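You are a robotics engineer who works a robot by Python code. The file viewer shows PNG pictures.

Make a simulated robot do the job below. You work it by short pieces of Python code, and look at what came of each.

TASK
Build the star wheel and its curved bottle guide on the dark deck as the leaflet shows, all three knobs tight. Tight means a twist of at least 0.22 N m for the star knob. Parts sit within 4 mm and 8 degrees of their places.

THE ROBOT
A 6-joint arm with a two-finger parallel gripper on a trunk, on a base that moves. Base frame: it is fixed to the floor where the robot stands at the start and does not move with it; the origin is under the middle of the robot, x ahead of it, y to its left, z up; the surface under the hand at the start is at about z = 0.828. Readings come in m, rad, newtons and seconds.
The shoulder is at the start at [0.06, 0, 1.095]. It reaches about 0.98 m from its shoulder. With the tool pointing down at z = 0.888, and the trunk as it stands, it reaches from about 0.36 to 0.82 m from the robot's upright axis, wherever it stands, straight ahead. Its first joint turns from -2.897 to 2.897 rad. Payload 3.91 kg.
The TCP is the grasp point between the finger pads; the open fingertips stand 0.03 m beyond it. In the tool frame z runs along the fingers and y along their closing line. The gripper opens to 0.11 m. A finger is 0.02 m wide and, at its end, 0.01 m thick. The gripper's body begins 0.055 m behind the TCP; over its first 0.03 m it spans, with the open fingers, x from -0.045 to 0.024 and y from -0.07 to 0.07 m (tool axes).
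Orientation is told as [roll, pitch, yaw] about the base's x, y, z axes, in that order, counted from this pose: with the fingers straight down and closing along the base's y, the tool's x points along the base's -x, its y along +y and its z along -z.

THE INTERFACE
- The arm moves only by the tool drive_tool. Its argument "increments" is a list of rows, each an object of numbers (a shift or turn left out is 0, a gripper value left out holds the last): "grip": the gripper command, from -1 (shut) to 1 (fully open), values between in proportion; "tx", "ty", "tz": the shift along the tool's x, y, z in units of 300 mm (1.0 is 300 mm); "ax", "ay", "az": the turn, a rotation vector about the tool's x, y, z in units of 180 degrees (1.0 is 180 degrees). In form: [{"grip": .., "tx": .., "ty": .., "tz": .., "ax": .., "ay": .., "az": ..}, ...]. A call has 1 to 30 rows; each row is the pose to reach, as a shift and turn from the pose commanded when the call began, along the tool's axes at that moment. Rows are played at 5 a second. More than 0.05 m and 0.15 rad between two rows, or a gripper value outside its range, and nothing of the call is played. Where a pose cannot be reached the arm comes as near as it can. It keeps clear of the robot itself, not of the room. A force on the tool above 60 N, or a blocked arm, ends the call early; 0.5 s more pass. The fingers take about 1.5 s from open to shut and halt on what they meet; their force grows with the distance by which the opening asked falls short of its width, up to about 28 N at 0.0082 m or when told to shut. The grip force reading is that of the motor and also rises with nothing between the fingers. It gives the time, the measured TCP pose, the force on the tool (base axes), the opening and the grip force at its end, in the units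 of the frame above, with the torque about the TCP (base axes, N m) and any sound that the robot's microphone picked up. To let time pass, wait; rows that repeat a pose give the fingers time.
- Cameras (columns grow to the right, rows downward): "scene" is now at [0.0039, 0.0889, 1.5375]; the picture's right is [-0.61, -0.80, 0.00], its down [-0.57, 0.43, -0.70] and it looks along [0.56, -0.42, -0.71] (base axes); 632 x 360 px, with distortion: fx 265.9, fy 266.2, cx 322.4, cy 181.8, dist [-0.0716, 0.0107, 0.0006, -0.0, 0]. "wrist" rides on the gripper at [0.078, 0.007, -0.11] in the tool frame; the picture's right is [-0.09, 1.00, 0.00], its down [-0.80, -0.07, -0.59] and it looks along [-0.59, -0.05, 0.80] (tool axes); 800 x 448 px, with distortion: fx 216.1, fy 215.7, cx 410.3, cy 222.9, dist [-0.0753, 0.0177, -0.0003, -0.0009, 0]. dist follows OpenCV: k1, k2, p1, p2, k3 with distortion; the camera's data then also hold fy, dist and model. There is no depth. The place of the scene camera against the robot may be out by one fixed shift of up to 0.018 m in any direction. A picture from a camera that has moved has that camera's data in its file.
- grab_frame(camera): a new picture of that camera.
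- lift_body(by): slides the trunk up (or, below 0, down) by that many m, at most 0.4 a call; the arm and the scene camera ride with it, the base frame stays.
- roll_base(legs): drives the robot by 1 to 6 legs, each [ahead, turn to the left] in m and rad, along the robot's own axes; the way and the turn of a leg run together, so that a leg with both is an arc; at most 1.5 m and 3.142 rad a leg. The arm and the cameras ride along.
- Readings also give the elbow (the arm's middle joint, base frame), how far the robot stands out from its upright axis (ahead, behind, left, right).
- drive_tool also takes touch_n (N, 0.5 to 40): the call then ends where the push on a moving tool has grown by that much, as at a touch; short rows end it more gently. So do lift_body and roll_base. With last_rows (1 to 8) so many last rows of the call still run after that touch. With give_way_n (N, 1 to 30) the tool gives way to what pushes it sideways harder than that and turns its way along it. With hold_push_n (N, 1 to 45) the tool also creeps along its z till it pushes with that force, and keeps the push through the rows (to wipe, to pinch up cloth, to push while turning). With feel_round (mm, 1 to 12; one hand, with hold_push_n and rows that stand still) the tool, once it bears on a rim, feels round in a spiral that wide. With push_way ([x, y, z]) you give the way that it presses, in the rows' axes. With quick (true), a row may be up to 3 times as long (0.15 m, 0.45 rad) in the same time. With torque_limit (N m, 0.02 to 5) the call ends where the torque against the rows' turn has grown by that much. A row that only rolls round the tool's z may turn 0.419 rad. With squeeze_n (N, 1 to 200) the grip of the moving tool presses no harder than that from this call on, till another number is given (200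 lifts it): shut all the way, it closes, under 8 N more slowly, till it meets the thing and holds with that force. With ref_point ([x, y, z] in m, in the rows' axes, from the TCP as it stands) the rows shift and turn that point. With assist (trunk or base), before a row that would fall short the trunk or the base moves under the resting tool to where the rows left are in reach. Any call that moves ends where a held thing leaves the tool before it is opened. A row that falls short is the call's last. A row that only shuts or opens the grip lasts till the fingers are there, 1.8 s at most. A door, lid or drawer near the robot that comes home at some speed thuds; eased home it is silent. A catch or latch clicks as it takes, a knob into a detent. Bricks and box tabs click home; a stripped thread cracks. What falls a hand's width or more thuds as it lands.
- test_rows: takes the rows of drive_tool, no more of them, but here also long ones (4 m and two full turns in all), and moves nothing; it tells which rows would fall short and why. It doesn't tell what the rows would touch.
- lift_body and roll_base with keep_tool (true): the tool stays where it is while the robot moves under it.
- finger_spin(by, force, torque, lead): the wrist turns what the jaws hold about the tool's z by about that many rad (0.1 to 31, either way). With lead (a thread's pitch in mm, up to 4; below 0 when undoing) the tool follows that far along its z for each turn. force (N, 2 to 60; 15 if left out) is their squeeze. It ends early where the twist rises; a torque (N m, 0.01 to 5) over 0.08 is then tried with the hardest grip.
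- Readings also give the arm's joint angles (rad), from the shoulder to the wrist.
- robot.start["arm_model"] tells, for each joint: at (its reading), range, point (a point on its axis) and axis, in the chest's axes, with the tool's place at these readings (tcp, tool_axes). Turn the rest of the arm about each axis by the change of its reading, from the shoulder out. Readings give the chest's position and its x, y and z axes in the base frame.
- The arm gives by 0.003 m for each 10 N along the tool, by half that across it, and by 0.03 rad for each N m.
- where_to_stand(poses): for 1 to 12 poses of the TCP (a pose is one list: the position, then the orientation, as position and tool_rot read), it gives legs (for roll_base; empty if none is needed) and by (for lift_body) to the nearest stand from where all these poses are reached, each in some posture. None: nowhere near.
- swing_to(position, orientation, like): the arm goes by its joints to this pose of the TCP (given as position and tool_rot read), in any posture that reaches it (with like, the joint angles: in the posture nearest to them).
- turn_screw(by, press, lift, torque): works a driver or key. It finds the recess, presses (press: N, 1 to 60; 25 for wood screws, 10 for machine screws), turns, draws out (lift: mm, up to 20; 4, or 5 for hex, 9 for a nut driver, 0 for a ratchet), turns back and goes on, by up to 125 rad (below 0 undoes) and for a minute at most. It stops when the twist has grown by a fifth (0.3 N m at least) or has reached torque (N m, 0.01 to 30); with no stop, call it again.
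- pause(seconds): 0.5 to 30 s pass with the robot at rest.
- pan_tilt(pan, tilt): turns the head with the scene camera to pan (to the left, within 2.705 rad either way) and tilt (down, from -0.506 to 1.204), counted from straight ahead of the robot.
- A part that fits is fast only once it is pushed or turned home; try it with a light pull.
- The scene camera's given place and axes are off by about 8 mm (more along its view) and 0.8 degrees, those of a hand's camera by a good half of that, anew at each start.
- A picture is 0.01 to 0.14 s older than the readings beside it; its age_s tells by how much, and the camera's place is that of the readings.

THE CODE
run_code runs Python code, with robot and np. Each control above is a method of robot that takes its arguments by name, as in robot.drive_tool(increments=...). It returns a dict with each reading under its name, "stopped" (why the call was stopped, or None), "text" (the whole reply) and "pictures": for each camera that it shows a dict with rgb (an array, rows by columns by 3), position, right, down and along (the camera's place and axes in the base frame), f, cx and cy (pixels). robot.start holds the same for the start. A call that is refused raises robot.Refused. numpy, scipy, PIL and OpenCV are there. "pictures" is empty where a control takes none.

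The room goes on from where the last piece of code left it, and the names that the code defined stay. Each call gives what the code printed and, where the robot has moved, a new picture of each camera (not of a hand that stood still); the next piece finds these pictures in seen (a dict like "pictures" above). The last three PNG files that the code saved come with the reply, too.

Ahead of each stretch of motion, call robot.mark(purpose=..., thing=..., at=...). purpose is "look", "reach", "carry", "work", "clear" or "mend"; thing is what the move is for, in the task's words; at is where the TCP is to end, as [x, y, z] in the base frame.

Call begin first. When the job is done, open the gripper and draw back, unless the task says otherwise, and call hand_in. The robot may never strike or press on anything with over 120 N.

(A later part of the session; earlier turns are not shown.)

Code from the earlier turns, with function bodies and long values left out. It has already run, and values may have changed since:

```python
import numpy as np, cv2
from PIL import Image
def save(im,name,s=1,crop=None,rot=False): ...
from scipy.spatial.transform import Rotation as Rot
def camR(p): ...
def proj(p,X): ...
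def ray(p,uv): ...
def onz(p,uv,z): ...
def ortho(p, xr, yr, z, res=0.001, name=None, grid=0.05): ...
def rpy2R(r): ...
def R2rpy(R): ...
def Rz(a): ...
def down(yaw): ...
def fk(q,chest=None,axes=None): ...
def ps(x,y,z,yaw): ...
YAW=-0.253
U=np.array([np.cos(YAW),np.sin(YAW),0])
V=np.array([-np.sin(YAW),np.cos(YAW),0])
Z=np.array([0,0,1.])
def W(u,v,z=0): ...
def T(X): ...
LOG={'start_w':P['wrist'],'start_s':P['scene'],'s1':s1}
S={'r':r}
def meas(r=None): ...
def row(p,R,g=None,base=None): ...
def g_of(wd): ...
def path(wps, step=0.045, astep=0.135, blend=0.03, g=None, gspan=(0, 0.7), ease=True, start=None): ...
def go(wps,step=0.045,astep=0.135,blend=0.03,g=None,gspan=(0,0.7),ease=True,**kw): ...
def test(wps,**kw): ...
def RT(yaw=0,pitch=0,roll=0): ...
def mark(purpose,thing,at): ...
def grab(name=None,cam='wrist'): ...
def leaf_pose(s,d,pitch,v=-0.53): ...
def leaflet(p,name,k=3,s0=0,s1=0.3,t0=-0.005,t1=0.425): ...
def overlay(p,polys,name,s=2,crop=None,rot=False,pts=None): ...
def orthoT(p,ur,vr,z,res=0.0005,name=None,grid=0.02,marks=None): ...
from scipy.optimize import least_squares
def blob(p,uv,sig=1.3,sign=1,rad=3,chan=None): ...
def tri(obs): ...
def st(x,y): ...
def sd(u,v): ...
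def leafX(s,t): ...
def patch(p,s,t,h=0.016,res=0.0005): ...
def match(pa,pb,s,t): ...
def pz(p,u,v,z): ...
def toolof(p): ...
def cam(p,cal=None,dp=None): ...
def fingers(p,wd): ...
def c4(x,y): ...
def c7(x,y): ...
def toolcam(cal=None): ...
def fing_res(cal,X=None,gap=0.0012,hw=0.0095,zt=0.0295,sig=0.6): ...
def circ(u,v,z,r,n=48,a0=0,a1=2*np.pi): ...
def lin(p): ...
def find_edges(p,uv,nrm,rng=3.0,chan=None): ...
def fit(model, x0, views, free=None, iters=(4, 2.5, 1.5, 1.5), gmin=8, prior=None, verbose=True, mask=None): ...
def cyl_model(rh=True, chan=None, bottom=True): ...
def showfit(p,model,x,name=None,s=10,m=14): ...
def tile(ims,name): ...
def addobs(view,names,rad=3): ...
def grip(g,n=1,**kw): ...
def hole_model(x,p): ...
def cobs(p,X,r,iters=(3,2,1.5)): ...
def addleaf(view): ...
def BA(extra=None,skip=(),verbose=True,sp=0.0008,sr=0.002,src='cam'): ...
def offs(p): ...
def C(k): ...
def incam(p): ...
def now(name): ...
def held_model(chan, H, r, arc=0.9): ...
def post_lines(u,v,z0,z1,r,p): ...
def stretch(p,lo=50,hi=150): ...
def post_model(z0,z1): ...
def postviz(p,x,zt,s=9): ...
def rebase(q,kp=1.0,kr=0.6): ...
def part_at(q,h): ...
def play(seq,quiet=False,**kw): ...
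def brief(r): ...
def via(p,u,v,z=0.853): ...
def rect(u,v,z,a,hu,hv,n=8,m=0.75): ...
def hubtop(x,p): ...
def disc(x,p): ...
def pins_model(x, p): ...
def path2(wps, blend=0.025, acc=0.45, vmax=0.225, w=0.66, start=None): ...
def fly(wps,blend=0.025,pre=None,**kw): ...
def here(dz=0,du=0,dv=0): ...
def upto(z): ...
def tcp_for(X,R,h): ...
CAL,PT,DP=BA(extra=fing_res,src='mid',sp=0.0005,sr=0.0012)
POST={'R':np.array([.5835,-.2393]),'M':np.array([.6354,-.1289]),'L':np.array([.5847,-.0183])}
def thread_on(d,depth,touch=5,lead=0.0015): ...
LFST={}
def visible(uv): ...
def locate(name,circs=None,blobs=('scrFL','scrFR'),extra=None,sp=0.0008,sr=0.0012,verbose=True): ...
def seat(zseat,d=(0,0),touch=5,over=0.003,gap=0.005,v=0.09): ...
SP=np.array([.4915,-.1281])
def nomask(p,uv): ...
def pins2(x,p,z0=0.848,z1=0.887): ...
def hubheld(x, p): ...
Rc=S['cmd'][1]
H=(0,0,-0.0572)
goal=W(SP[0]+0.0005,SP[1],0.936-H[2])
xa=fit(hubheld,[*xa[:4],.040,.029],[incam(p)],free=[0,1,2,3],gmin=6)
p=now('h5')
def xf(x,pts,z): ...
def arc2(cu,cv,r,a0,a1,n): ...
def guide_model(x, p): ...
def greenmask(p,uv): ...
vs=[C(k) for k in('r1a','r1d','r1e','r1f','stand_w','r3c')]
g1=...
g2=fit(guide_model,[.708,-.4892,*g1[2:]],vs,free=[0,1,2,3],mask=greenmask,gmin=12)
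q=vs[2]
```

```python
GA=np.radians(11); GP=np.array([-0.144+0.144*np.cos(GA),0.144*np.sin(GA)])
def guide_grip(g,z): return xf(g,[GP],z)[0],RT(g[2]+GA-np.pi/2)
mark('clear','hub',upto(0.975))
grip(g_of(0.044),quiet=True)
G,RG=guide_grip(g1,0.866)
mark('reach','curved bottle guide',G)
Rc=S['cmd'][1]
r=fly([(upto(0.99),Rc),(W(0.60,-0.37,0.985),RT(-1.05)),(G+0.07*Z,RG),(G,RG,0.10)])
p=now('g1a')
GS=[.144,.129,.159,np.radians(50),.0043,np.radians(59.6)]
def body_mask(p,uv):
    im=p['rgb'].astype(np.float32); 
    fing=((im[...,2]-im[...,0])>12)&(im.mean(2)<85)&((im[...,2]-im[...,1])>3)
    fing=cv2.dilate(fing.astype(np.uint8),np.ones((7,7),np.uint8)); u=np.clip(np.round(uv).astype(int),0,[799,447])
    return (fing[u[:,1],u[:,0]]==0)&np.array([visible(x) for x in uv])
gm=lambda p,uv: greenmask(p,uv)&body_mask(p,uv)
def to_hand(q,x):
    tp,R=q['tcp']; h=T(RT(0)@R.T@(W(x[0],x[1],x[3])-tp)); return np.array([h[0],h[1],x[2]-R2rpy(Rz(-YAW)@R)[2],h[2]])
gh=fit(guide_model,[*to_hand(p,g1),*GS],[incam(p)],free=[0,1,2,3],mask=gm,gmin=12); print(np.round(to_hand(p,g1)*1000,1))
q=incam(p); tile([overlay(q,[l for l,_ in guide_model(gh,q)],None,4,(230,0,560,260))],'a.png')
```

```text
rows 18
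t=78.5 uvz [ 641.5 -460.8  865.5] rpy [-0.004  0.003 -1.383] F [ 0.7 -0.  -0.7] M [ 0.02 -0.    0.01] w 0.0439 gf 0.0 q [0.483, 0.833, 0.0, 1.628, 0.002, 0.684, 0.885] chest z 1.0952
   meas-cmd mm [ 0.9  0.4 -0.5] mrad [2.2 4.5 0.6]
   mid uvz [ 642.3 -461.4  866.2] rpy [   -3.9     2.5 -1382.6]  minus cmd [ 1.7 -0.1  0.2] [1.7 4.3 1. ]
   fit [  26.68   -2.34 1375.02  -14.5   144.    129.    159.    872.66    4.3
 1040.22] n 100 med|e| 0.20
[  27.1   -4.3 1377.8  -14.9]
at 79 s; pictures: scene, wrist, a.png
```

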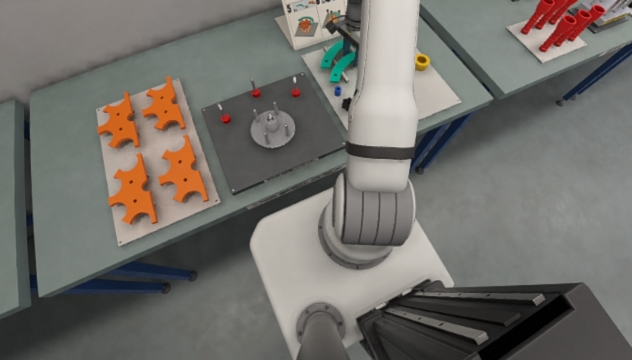

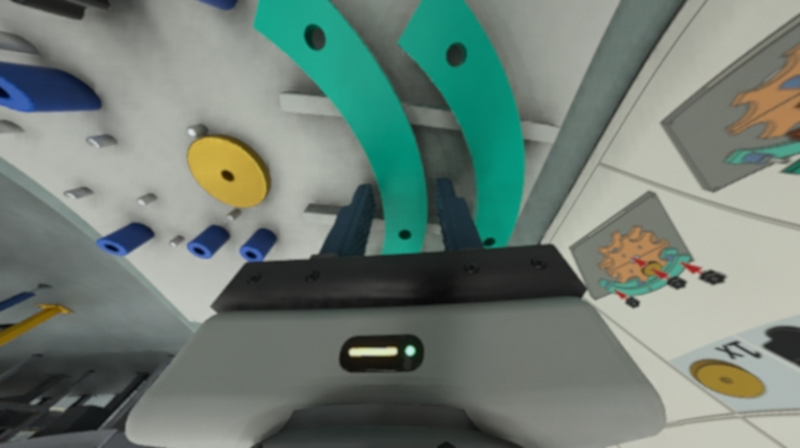

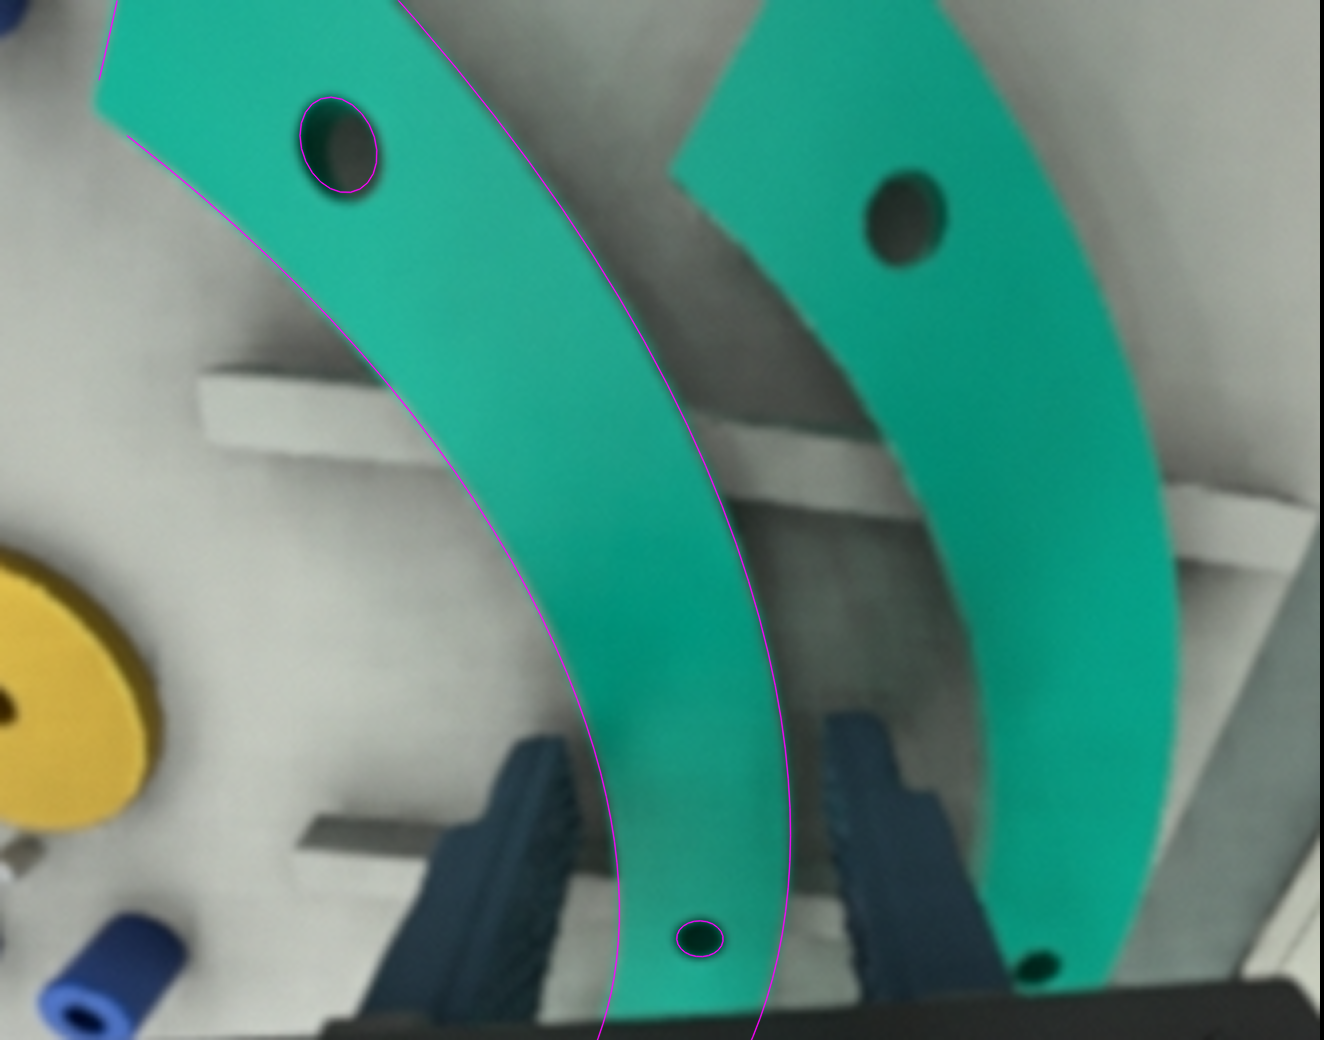

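```python
r=grip(-1)
p=now('g1b')
GS[4]=0.0045
gh=fit(guide_model,[*gh[:4],*GS],[incam(p)],free=[0,1,2,3],mask=gm,gmin=12); gh_b=gh.copy()
DYAW=-0.0047
GD=np.array([SP[0]+0.144,SP[1]+0.144*DYAW,DYAW]); print(GD)
def hand_for(target,h,ztop):
    # target: (u,v,yaw) of the part's frame; h: (u,v,yaw,z) in the hand
    R=RT(target[2]-h[2]); return tcp_for(W(target[0],target[1],ztop),R,(h[0],h[1],h[3])),R
goal,R1=hand_for(GD,gh,0.941); goal=goal+W(0.0005,0,0); print(T(goal))
Rc=S['cmd'][1]
mark('carry','curved bottle guide',hand_for(GD,gh,0.8645)[0])
r=fly([(upto(0.89),Rc,0.08),(upto(0.985),Rc),(goal+0.04*Z,R1,0.2),(goal,R1,0.06)])
p=now('g1c')
gh=fit(guide_model,gh,[incam(p)],free=[0,1,2,3],mask=gm,gmin=12)
save(p['rgb'],'a.png',4,(230,0,560,260))
```

```text
t=79.5 uvz [ 641.  -460.4  865.3] rpy [-0.004  0.003 -1.383] F [-0.5  0.7  0.6] M [ 0.01 -0.02 -0.01] w 0.029 gf 27.8 q [0.483, 0.833, 0.0, 1.632, 0.002, 0.682, 0.885] chest z 1.0951
   >> mean force: [0.35, 0.13, 0.6]
   meas-cmd mm [ 0.4  0.8 -0.7] mrad [2.2 4.5 0.6]
   mid uvz [ 640.8 -461.   865.4] rpy [   -3.1     2.4 -1382. ]  minus cmd [ 0.2  0.2 -0.6] [1.8 3.5 1.7]
   fit [ 2.73200e+01 -4.80000e-01  1.42640e+03 -1.48800e+01  1.44000e+02
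  1.29000e+02  1.59000e+02  8.72660e+02  4.50000e+00  1.04022e+03] n 92 med|e| 0.32
[ 0.6355    -0.1287768 -0.0047   ]
[ 0.63267123 -0.10166043  0.95587922]
   rows 18
t=83.5 uvz [ 632.2 -102.1  956.4] rpy [-3.000e-03 -1.000e-03 -1.429e+00] F [ 0.3 -0.7 -1.5] M [ 0.03 -0.01 -0.03] w 0.0289 gf 28.4 q [-0.178, 0.548, 0.0, 1.88, 0.0, 0.716, 1.595] chest z 1.0951
   meas-cmd mm [-0.5 -0.4  0.5] mrad [-1.4  2.8  2.1]
   mid uvz [ 632.  -101.7  955.9] rpy [-3.4000e+00 -7.0000e-01 -1.4297e+03]  minus cmd [-0.6 -0.1  0. ] [-1.1  3.3  1.4]
   fit [ 2.74200e+01 -4.70000e-01  1.42680e+03 -1.48500e+01  1.44000e+02
  1.29000e+02  1.59000e+02  8.72660e+02  4.50000e+00  1.04022e+03] n 85 med|e| 0.21
at 83 s; pictures: scene, wrist, a.png
```

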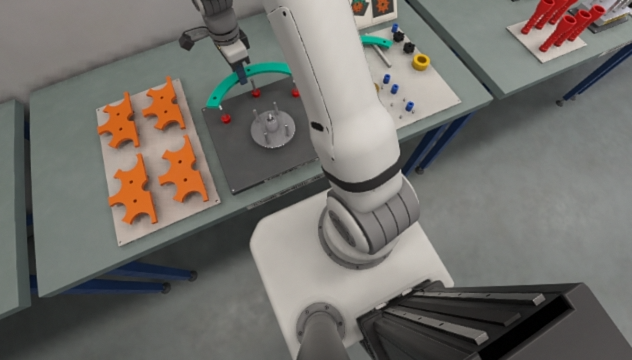

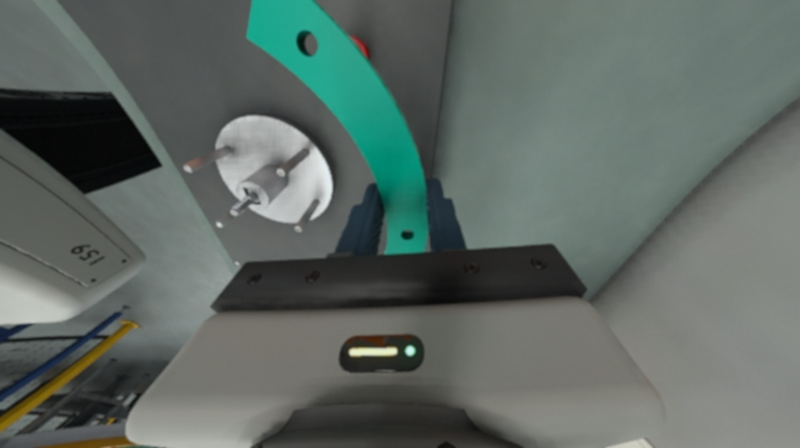

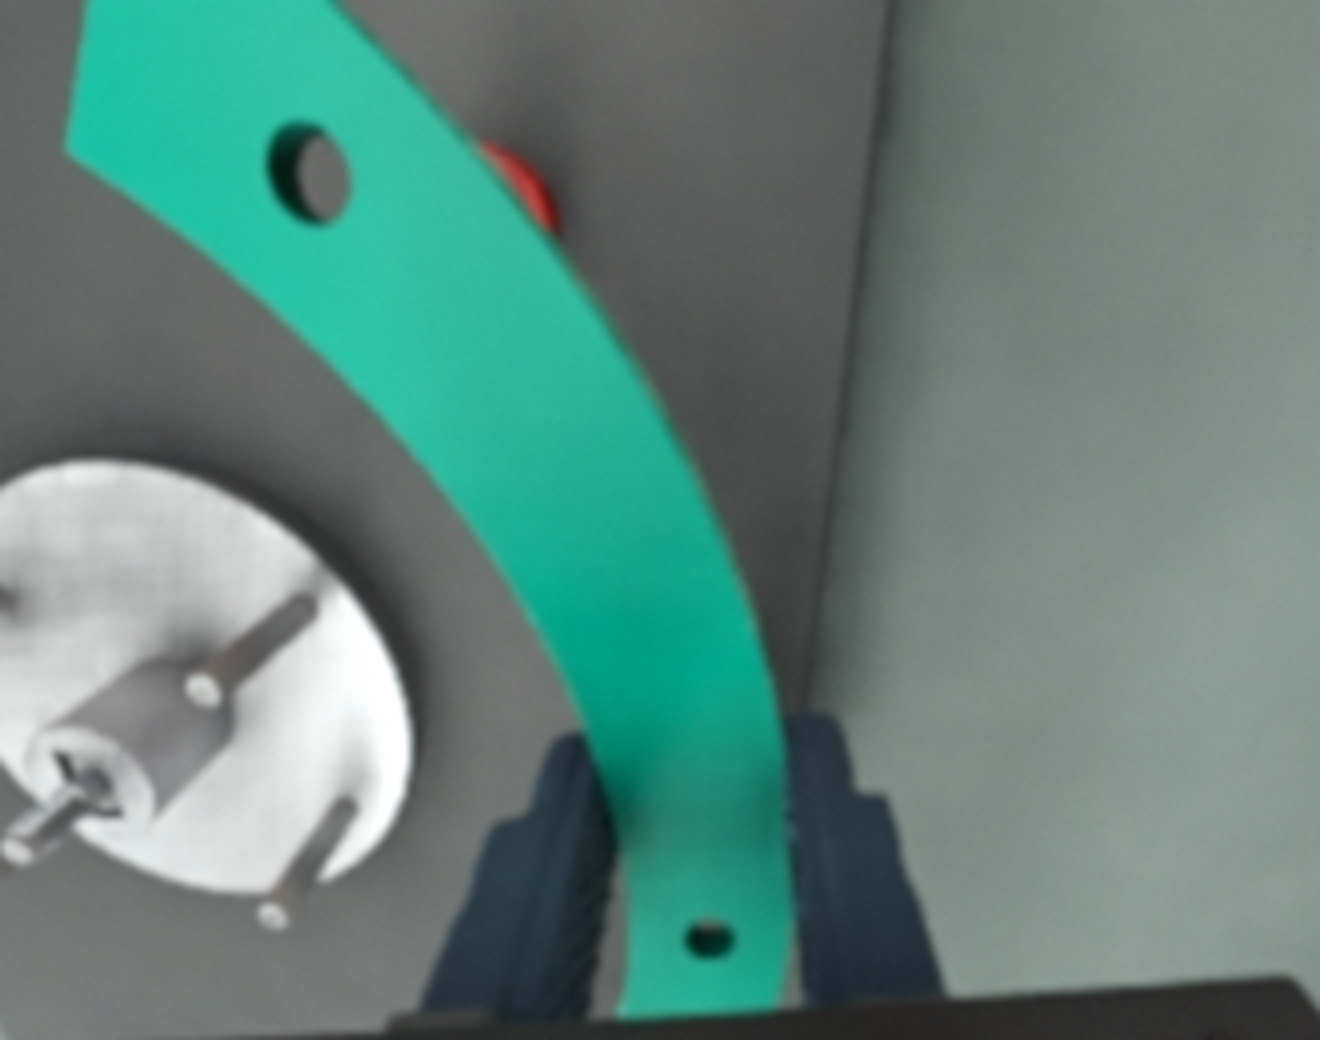

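```python
def deck_model(x,p): return [(l,None) for l in rect(x[0],x[1],x[2],x[3],x[4],x[5],n=40,m=0.93)]
def vismask(p,uv): return body_mask(p,uv)
for k in('r3d','r2f','h5'): locate(k,circs=dict(g1L=.0043,g2L=.0043,g1M=.0043,wash=.0044),verbose=True)
vs=[C(k) for k in('r1d','r1e','r2c','r2d','r3c','stand_w','r3d')]
dk=fit(deck_model,[.511,-.129,.8402,-.0047,.149,.170],vs,mask=vismask,gmin=12,iters=(4,3,2,1.5))
ims=[overlay(q,[l for l,_ in deck_model(dk,q)],None,2,(100,0,700,270)) for q in(vs[0],vs[4])]
Image.fromarray(np.concatenate(ims,0)).save('a.png')
q=C('g1c'); tile([overlay(q,[l for l,_ in deck_model(dk,q)]+[circ(*SP,0.9242,0.0031),circ(*SP,0.8543,0.062),circ(*POST['L'],0.8545,0.012)],None,3,(60,0,560,290))],'b.png')
```

```text
located [ 635.6 -129.4  874.3] rpy [3.1 1.8 2.4] leaf n 9 0.14 {'g1L': 0.0, 'g2L': 0.2, 'scrFL': 0.4, 'scrFR': 1.1}
   located [584.5 -19.  872.8] rpy [  0.8   0.2 147.7] leaf n 7 0.08 {'scrFR': 0.2}
   located [ 491.9 -128.   896.6] rpy [2.2 1.6 2.4] leaf n 3 0.04 {'g1L': 0.1, 'g1M': 0.1, 'wash': 0.1}
code46:15: RuntimeWarning: invalid value encountered in cast
  fing=cv2.dilate(fing.astype(np.uint8),np.ones((7,7),np.uint8)); u=np.clip(np.round(uv).astype(int),0,[799,447])
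   fit [ 501.77 -128.41  836.86   -5.32  159.94  171.42] n 313 med|e| 0.14
at 83 s; pictures: a.png, b.png
```

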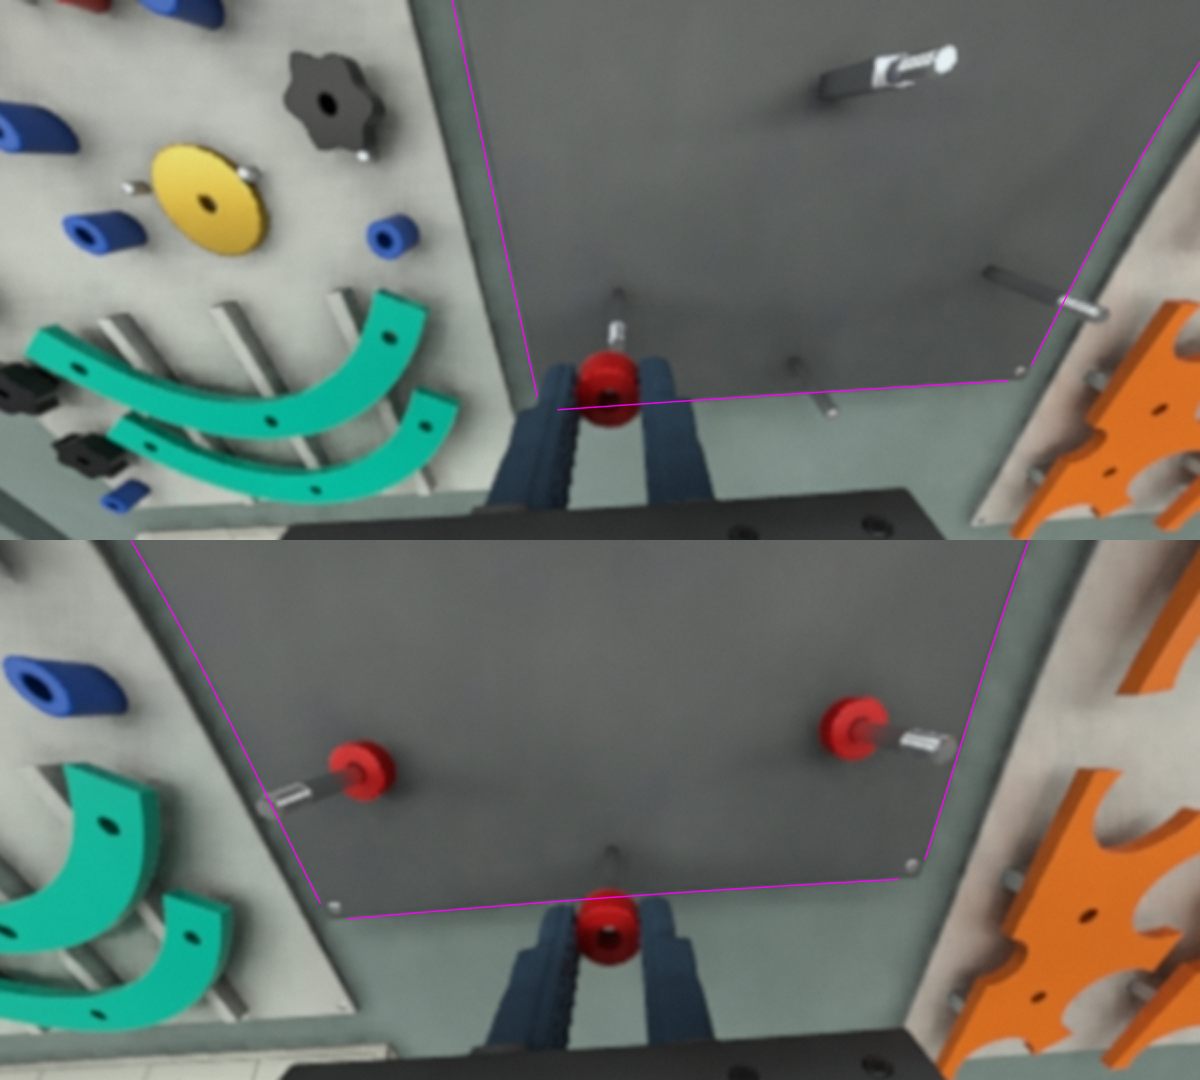

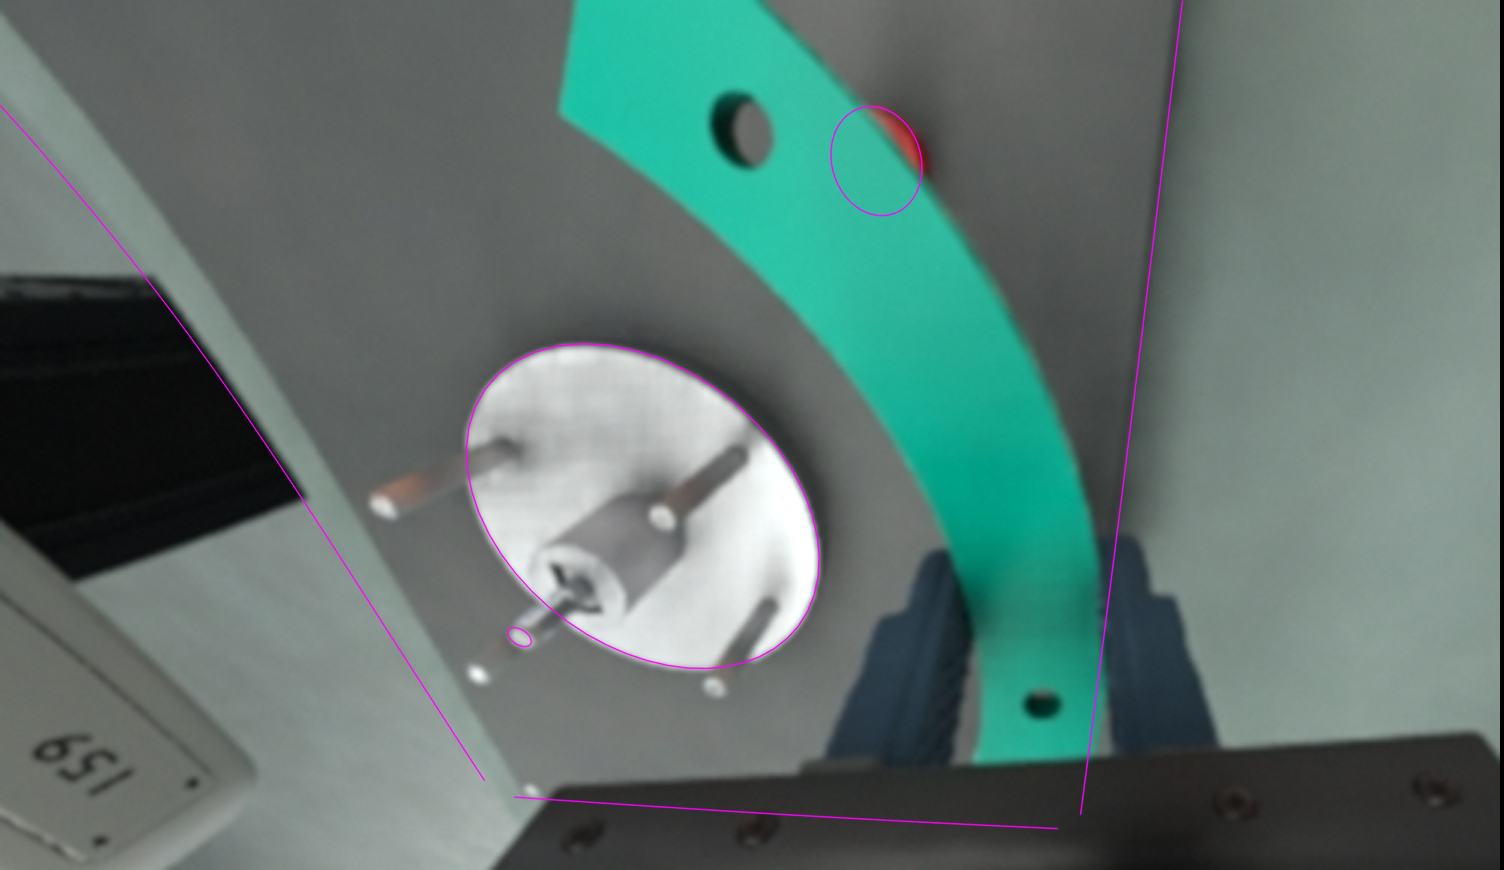

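```python
def body_mask(p,uv):
    if '_f' not in p:
        im=p['rgb'].astype(np.float32)
        fing=((im[...,2]-im[...,0])>12)&(im.mean(2)<85)&((im[...,2]-im[...,1])>3); fing[:168]=0
        p['_f']=cv2.dilate(fing.astype(np.uint8),np.ones((7,7),np.uint8))
    uv=np.nan_to_num(np.clip(uv,-1e4,1e4)); u=np.clip(np.round(uv).astype(int),0,[799,447])
    return (p['_f'][u[:,1],u[:,0]]==0)&np.array([visible(x) for x in uv])
def notcol(p,uv):
    if '_c' not in p:
        im=p['rgb'].astype(np.float32); sat=(im.max(2)-im.min(2))>45
        p['_c']=cv2.dilate(sat.astype(np.uint8),np.ones((7,7),np.uint8))
    uv=np.nan_to_num(np.clip(uv,-1e4,1e4)); u=np.clip(np.round(uv).astype(int),0,[799,447])
    return (p['_c'][u[:,1],u[:,0]]==0)&body_mask(p,uv)
vs=[C(k) for k in('r1d','r1e','r2c','r2d','r3c','stand_w','r3d','h3','h4','start_w')]
dk=fit(deck_model,[.5115,-.1284,.839,-.005,.149,.171],vs,mask=notcol,gmin=10,iters=(4,3,2,1.5))
def locate_e(name,polys,points=(),sp=0.0008,sr=0.0015,iters=(3,2,1.5),verbose=True,se=0.6,leaf=True):
    # polys: (polyline, mask); points: (X, radius) of circles
    p=LOG[name]; DP.pop(name,None); d0=0.5*offs(p); d=d0.copy(); lf=[]
    if leaf:
        for k,(ref,s_,t_) in LFST.items():
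            if k in PT and visible(proj(C(name),PT[k][None])[0]):
                m=match(LOG[ref],p,s_,t_)
                if m is not None: lf.append((PT[k],m,0.25))
    for rng in iters:
        DP[name]=d; q=C(name); E=[]; ob=list(lf)
        for pl,mk in polys:
            uv=proj(q,pl); t=np.gradient(uv,axis=0); n=np.stack([t[:,1],-t[:,0]],1); n/=np.linalg.norm(n,axis=1,keepdims=True)+1e-12
            dd,g=find_edges(q,np.nan_to_num(np.clip(uv,-1e4,1e4)),np.nan_to_num(n),rng,None); ok=(g>10)&mk(q,uv)
            if ok.any(): E.append((pl[ok],(uv+dd[:,None]*n)[ok],n[ok]))
        for X,rr in points:
            if visible(proj(q,X[None])[0]):
                try:
                    o,x=cobs(q,X,rr)
                    if abs(x[3]-rr)<0.0008: ob.append((X,o,0.25))
                except Exception: pass
        def res(dd):
            c=cam(p,None,dd); out=[(dd-d0)[:3]/sp,(dd-d0)[3:]/sr]
            out+=[((proj(c,X)-e)*n).sum(1)/se for X,e,n in E]
            if ob: out.append(((proj(c,np.array([o[0] for o in ob]))-np.array([o[1] for o in ob]))/np.array([o[2] for o in ob])[:,None]).ravel())
            return np.concatenate(out)
        so=least_squares(res,d,loss='soft_l1',x_scale=0.001); d=so.x
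    DP[name]=d; q=C(name)
    if verbose: print('   located',np.round(T(q['tcp'][0])*1000,1),'rpy',np.round(R2rpy(Rz(-YAW)@q['tcp'][1])*1000,1),'edges',[(len(X),round(float(np.median(((proj(q,X)-e)*n).sum(1))),2)) for X,e,n in E],'leaf',len(lf),'pts',[round(float(np.linalg.norm(proj(q,o[0][None])[0]-o[1])),1) for o in ob[len(lf):]])
    return q
DECK=[(l,notcol) for l,_ in deck_model(dk,None)]
SPT=(W(*SP,0.9242),0.0031)
def guide_report(q,gh):
    tp,R=q['tcp']; out=[]
    for k,a in dict(L=GS[3],M=0,R=-GS[3]).items():
        h=T(xf(gh,[[-.144+.144*np.cos(a),.144*np.sin(a)]],gh[3]-0.010)[0]); X=part_at(q,h); out.append(POST[k]-X[:2]); print('   hole',k,np.round(X*1000,1),'to go',np.round(out[-1]*1000,1))
    out=np.array(out); dy=-(out[0,0]-out[2,0])/0.2206; return out,dy
q=C('g1c'); guide_report(q,gh)
q=locate_e('g1c',DECK,[SPT]); print(guide_report(q,gh)[1])
q=locate_e('g1c',DECK+[(circ(*SP,0.8543,0.062,60),body_mask)],[SPT]); print(guide_report(q,gh)[1])
qq=incam(LOG['g1c']); tile([overlay(qq,[l for l,_ in guide_model(gh,qq)],None,4,(230,0,560,260))],'a.png')
```

```text
fit [ 511.49 -128.22  837.18   -5.84  150.05  171.22] n 522 med|e| 0.17
   hole L [584.2 -18.5 931.1] to go [0.5 0.2]
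   hole M [ 635.4 -129.   931.1] to go [0.  0.1]
   hole R [ 583.6 -239.1  931.4] to go [-0.1 -0.2]
   located [ 633.2 -100.4  957.8] rpy [ 1.3000e+00 -3.0000e-01 -1.4307e+03] edges [(8, -0.13), (34, 0.05)] leaf 0 pts [0.5]
   hole L [585.5 -17.1 932.9] to go [-0.8 -1.2]
   hole M [ 636.5 -127.6  933. ] to go [-1.1 -1.3]
   hole R [ 584.7 -237.7  932.9] to go [-1.2 -1.6]
-0.001520753635121111
   located [ 632.7 -101.5  957.3] rpy [ 1.200e+00  6.000e-01 -1.433e+03] edges [(9, -0.47), (34, 0.03), (55, 0.14)] leaf 0 pts [0.7]
   hole L [585.3 -18.1 932.5] to go [-0.6 -0.2]
   hole M [ 636.1 -128.7  932.4] to go [-0.7 -0.2]
   hole R [ 583.9 -238.7  932.3] to go [-0.4 -0.6]
0.0007954446029131081
at 83 s; pictures: a.png
```

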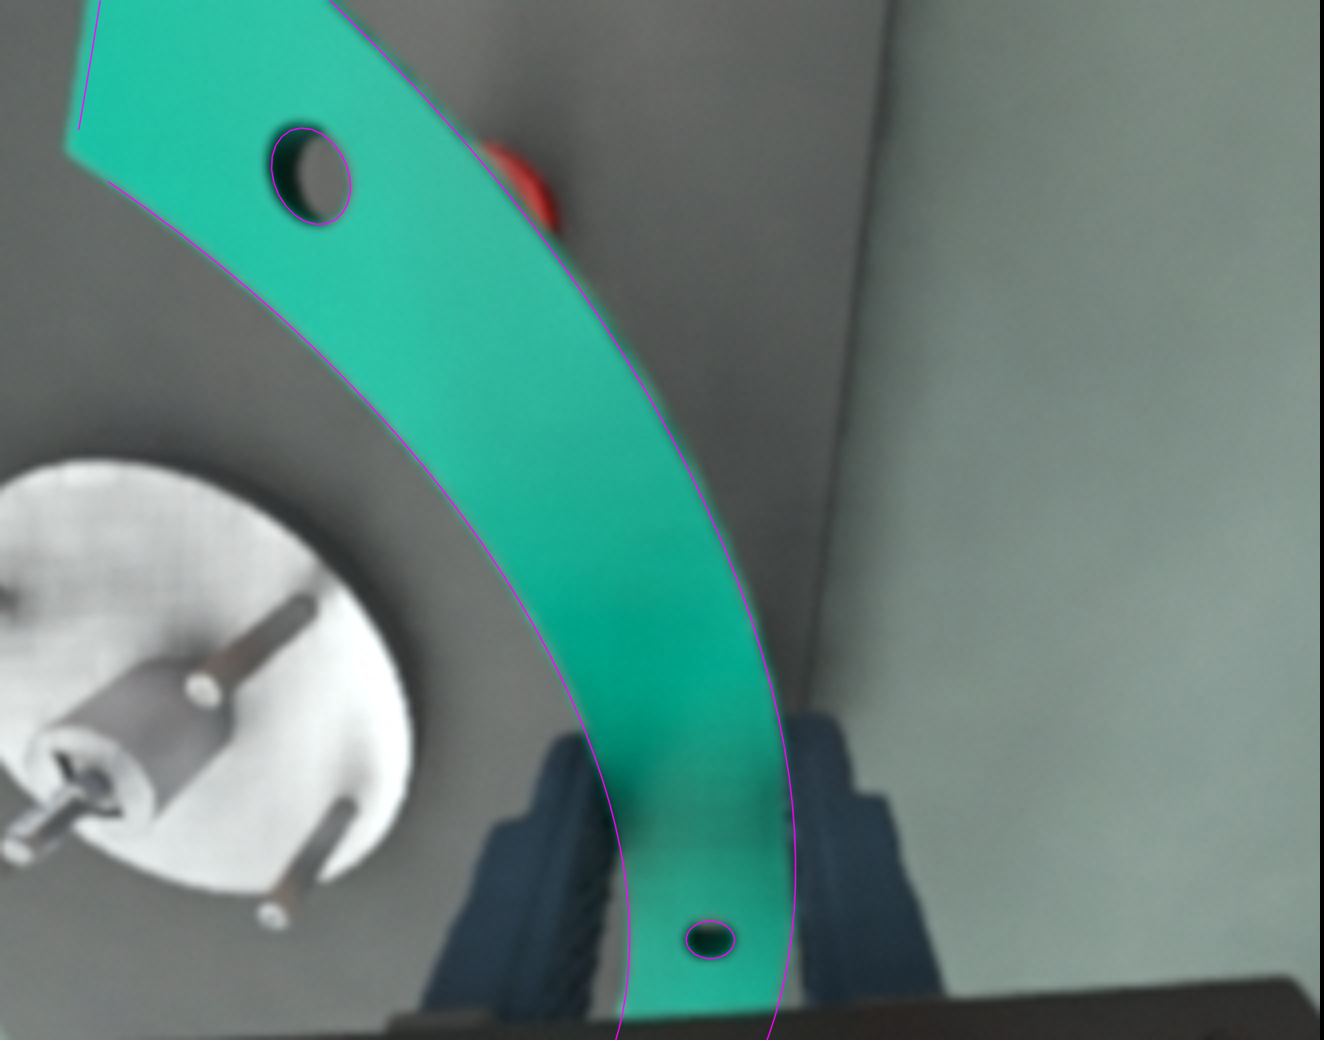

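```python
def tilted(model,n):
    # last two params: tilt about the hand's u and v axes through (0,0,x[3])
    def m(x,p):
        Rt=Rot.from_rotvec(x[n]*U+x[n+1]*V).as_matrix(); o=x[3]*Z
        return [((pl-o)@Rt.T+o,ch) for pl,ch in model(x[:n],p)]
    return m
gt=tilted(guide_model,10)
for k in('g1a','g1b','g1c'):
    qq=incam(LOG[k]); x0=np.r_[(gh_b if k!='g1a' else np.r_[.0267,-.0023,1.375,-.0147,GS]),0,0]
    x=fit(gt,x0,[qq],free=[0,1,2,3,10,11],mask=gm,gmin=12,iters=(4,3,2,1.5),prior=lambda x:np.array([(x[3]+0.0147)/0.003,x[10]/0.05,x[11]/0.1]))
ght=x
tile([overlay(qq,[l for l,_ in gt(x,qq)],None,4,(230,0,560,260))],'a.png')
def guide_report(q,x):
    out=[]; Rt=Rot.from_rotvec(x[10]*U+x[11]*V).as_matrix(); o=x[3]*Z
    for k,a in dict(L=GS[3],M=0,R=-GS[3]).items():
        h=T(Rt@(xf(x,[[-.144+.144*np.cos(a),.144*np.sin(a)]],x[3]-0.010)[0]-o)+o); X=part_at(q,h); out.append(POST[k]-X[:2]); print('   hole',k,np.round(X*1000,1),'to go',np.round(out[-1]*1000,1))
    out=np.array(out); dy=-(out[0,0]-out[2,0])/0.2206; print('   yaw to go %.4f'%dy); return out,dy
guide_report(q,ght)
```

```text
fit [  27.36   -2.5  1368.65  -14.72  144.    129.    159.    872.66    4.5
 1040.22   11.09   20.3 ] n 111 med|e| 0.22
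   fit [ 2.81600e+01 -7.20000e-01  1.40923e+03 -1.38300e+01  1.44000e+02
  1.29000e+02  1.59000e+02  8.72660e+02  4.50000e+00  1.04022e+03
  7.17000e+01  6.94100e+01] n 102 med|e| 0.26
   fit [ 2.78900e+01 -6.00000e-01  1.41444e+03 -1.43700e+01  1.44000e+02
  1.29000e+02  1.59000e+02  8.72660e+02  4.50000e+00  1.04022e+03
  4.12000e+00  3.50700e+01] n 95 med|e| 0.15
   hole L [586.6 -17.6 935.9] to go [-1.9 -0.7]
   hole M [ 636.  -128.8  931.9] to go [-0.6 -0.1]
   hole R [ 582.5 -238.1  928. ] to go [ 1.  -1.2]
   yaw to go 0.0131
at 83 s; pictures: a.png
```

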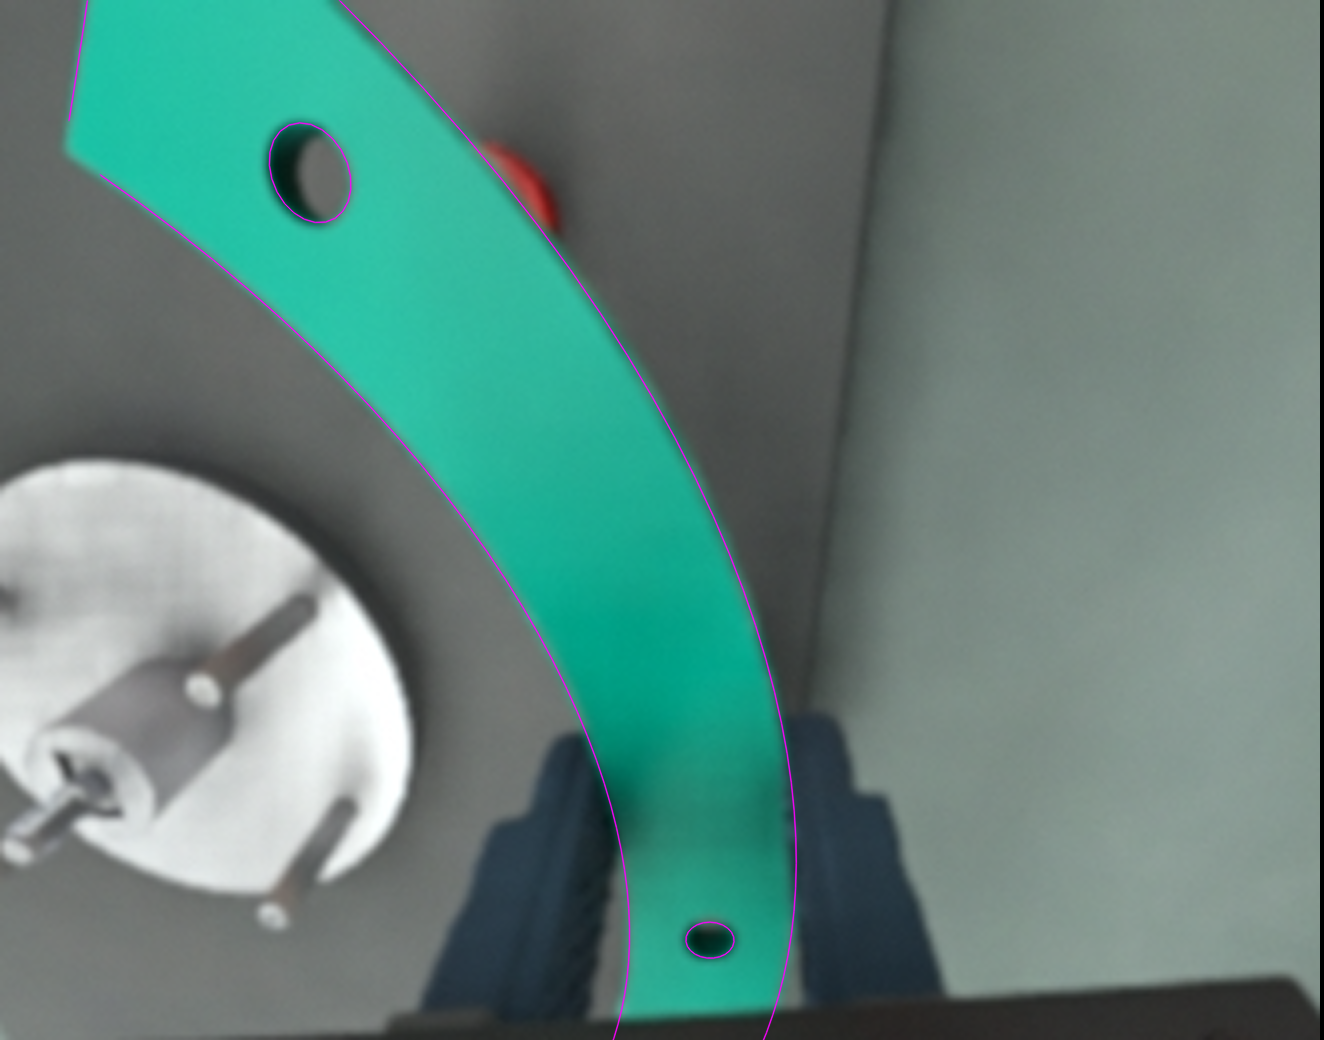

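```python
def ghole(x,a): return xf(x,[[-.144+.144*np.cos(a),.144*np.sin(a)]],x[3])[0]
for k,x in(('g1a',np.r_[.0267,-.0023,1.375,-.0147,GS]),('g1b',gh_b),('g1c',gh_b)):
    qq=incam(LOG[k]); out=[]
    for a,rr in((GS[3],.0048),(0,.0046)):
        X=ghole(x,a); t=T(X)
        xx=fit(lambda x,p:[(circ(x[0],x[1],x[2],x[3],40)[::-1],(-0.6,1,0.4))],[t[0],t[1],-0.0147,rr],[qq],free=[0,1,3],iters=(3,2,1.5),verbose=False)
        out.append(xx); print(k,np.round(xx*1000,2),np.round(proj(qq,W(*xx[:3])[None])[0],2))
    d=out[0][:2]-out[1][:2]; print('  chord %.2f (121.7)'%(np.linalg.norm(d)*1000),'yaw %.4f'%(np.arctan2(d[1],d[0])-np.radians(115)))
tile([cv2.resize(LOG[k]['rgb'][0:80,235:345],None,fx=6,fy=6,interpolation=cv2.INTER_CUBIC) for k in('g1b','g1c')],'a.png')
s=grab('g1s','scene'); save(s['rgb'],'b.png',9,(190,45,320,160))
```

```text
g1a [-91.1  -31.35 -14.7    4.69] [314.6   37.25]
g1a [ 26.91  -2.33 -14.7    4.27] [404.54 234.32]
  chord 121.53 (121.7) yaw -4.9076
g1b [-89.39 -35.6  -14.7    4.69] [306.87  43.17]
g1b [ 27.11  -0.49 -14.7    4.33] [407.03 234.37]
  chord 121.67 (121.7) yaw -4.8560
g1c [-89.34 -35.58 -14.7    4.73] [306.94  43.3 ]
g1c [ 27.27  -0.48 -14.7    4.38] [407.06 234.54]
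  chord 121.78 (121.7) yaw -4.8564
at 83 s; pictures: a.png, b.png
```

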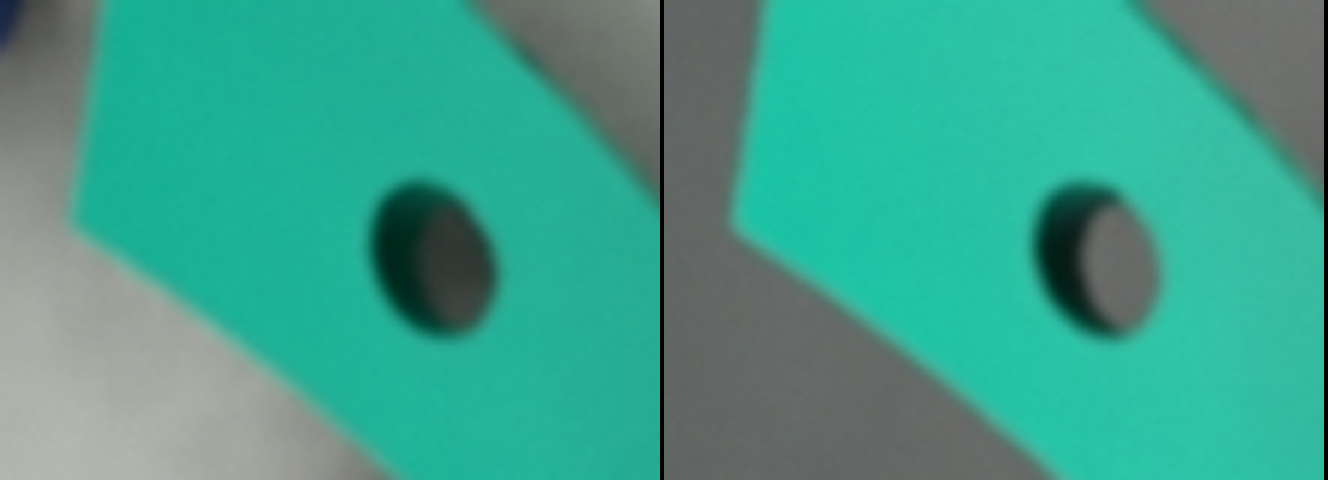

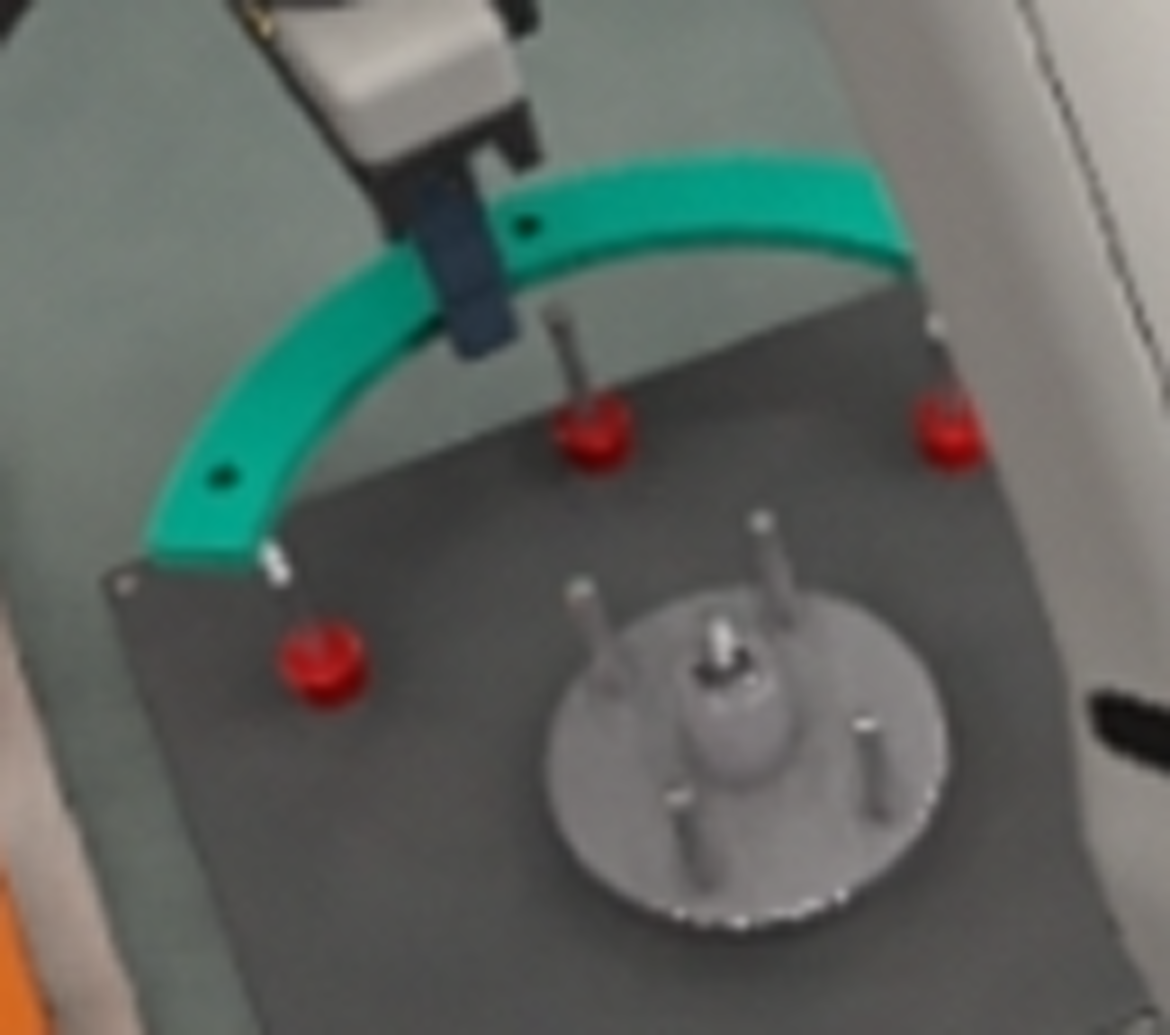

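```python
r=thread_on((-0.0003,-0.0001),0.036,touch=8,lead=0.004)
p=now('g1d')
save(p['rgb'],'a.png',4,(230,0,560,260))
```

```text
t=85.5 uvz [ 632.9 -101.5  919.7] rpy [-5.000e-03 -1.000e-03 -1.429e+00] F [ 0.7 -0.6  0.3] M [ 0.09 -0.01 -0.01] w 0.0289 gf 28.1 q [-0.176, 0.613, 0.0, 1.892, 0.002, 0.642, 1.593] chest z 1.0951
   meas-cmd mm [ 0.5  0.2 -0.2] mrad [-1.7  4.8  2.1]
   mid uvz [ 633.  -101.6  919.5] rpy [-5.2000e+00 -1.3000e+00 -1.4294e+03]  minus cmd [ 0.6  0.2 -0.4] [-2.1  5.   1.7]
at 86 s; pictures: scene, wrist, a.png
```

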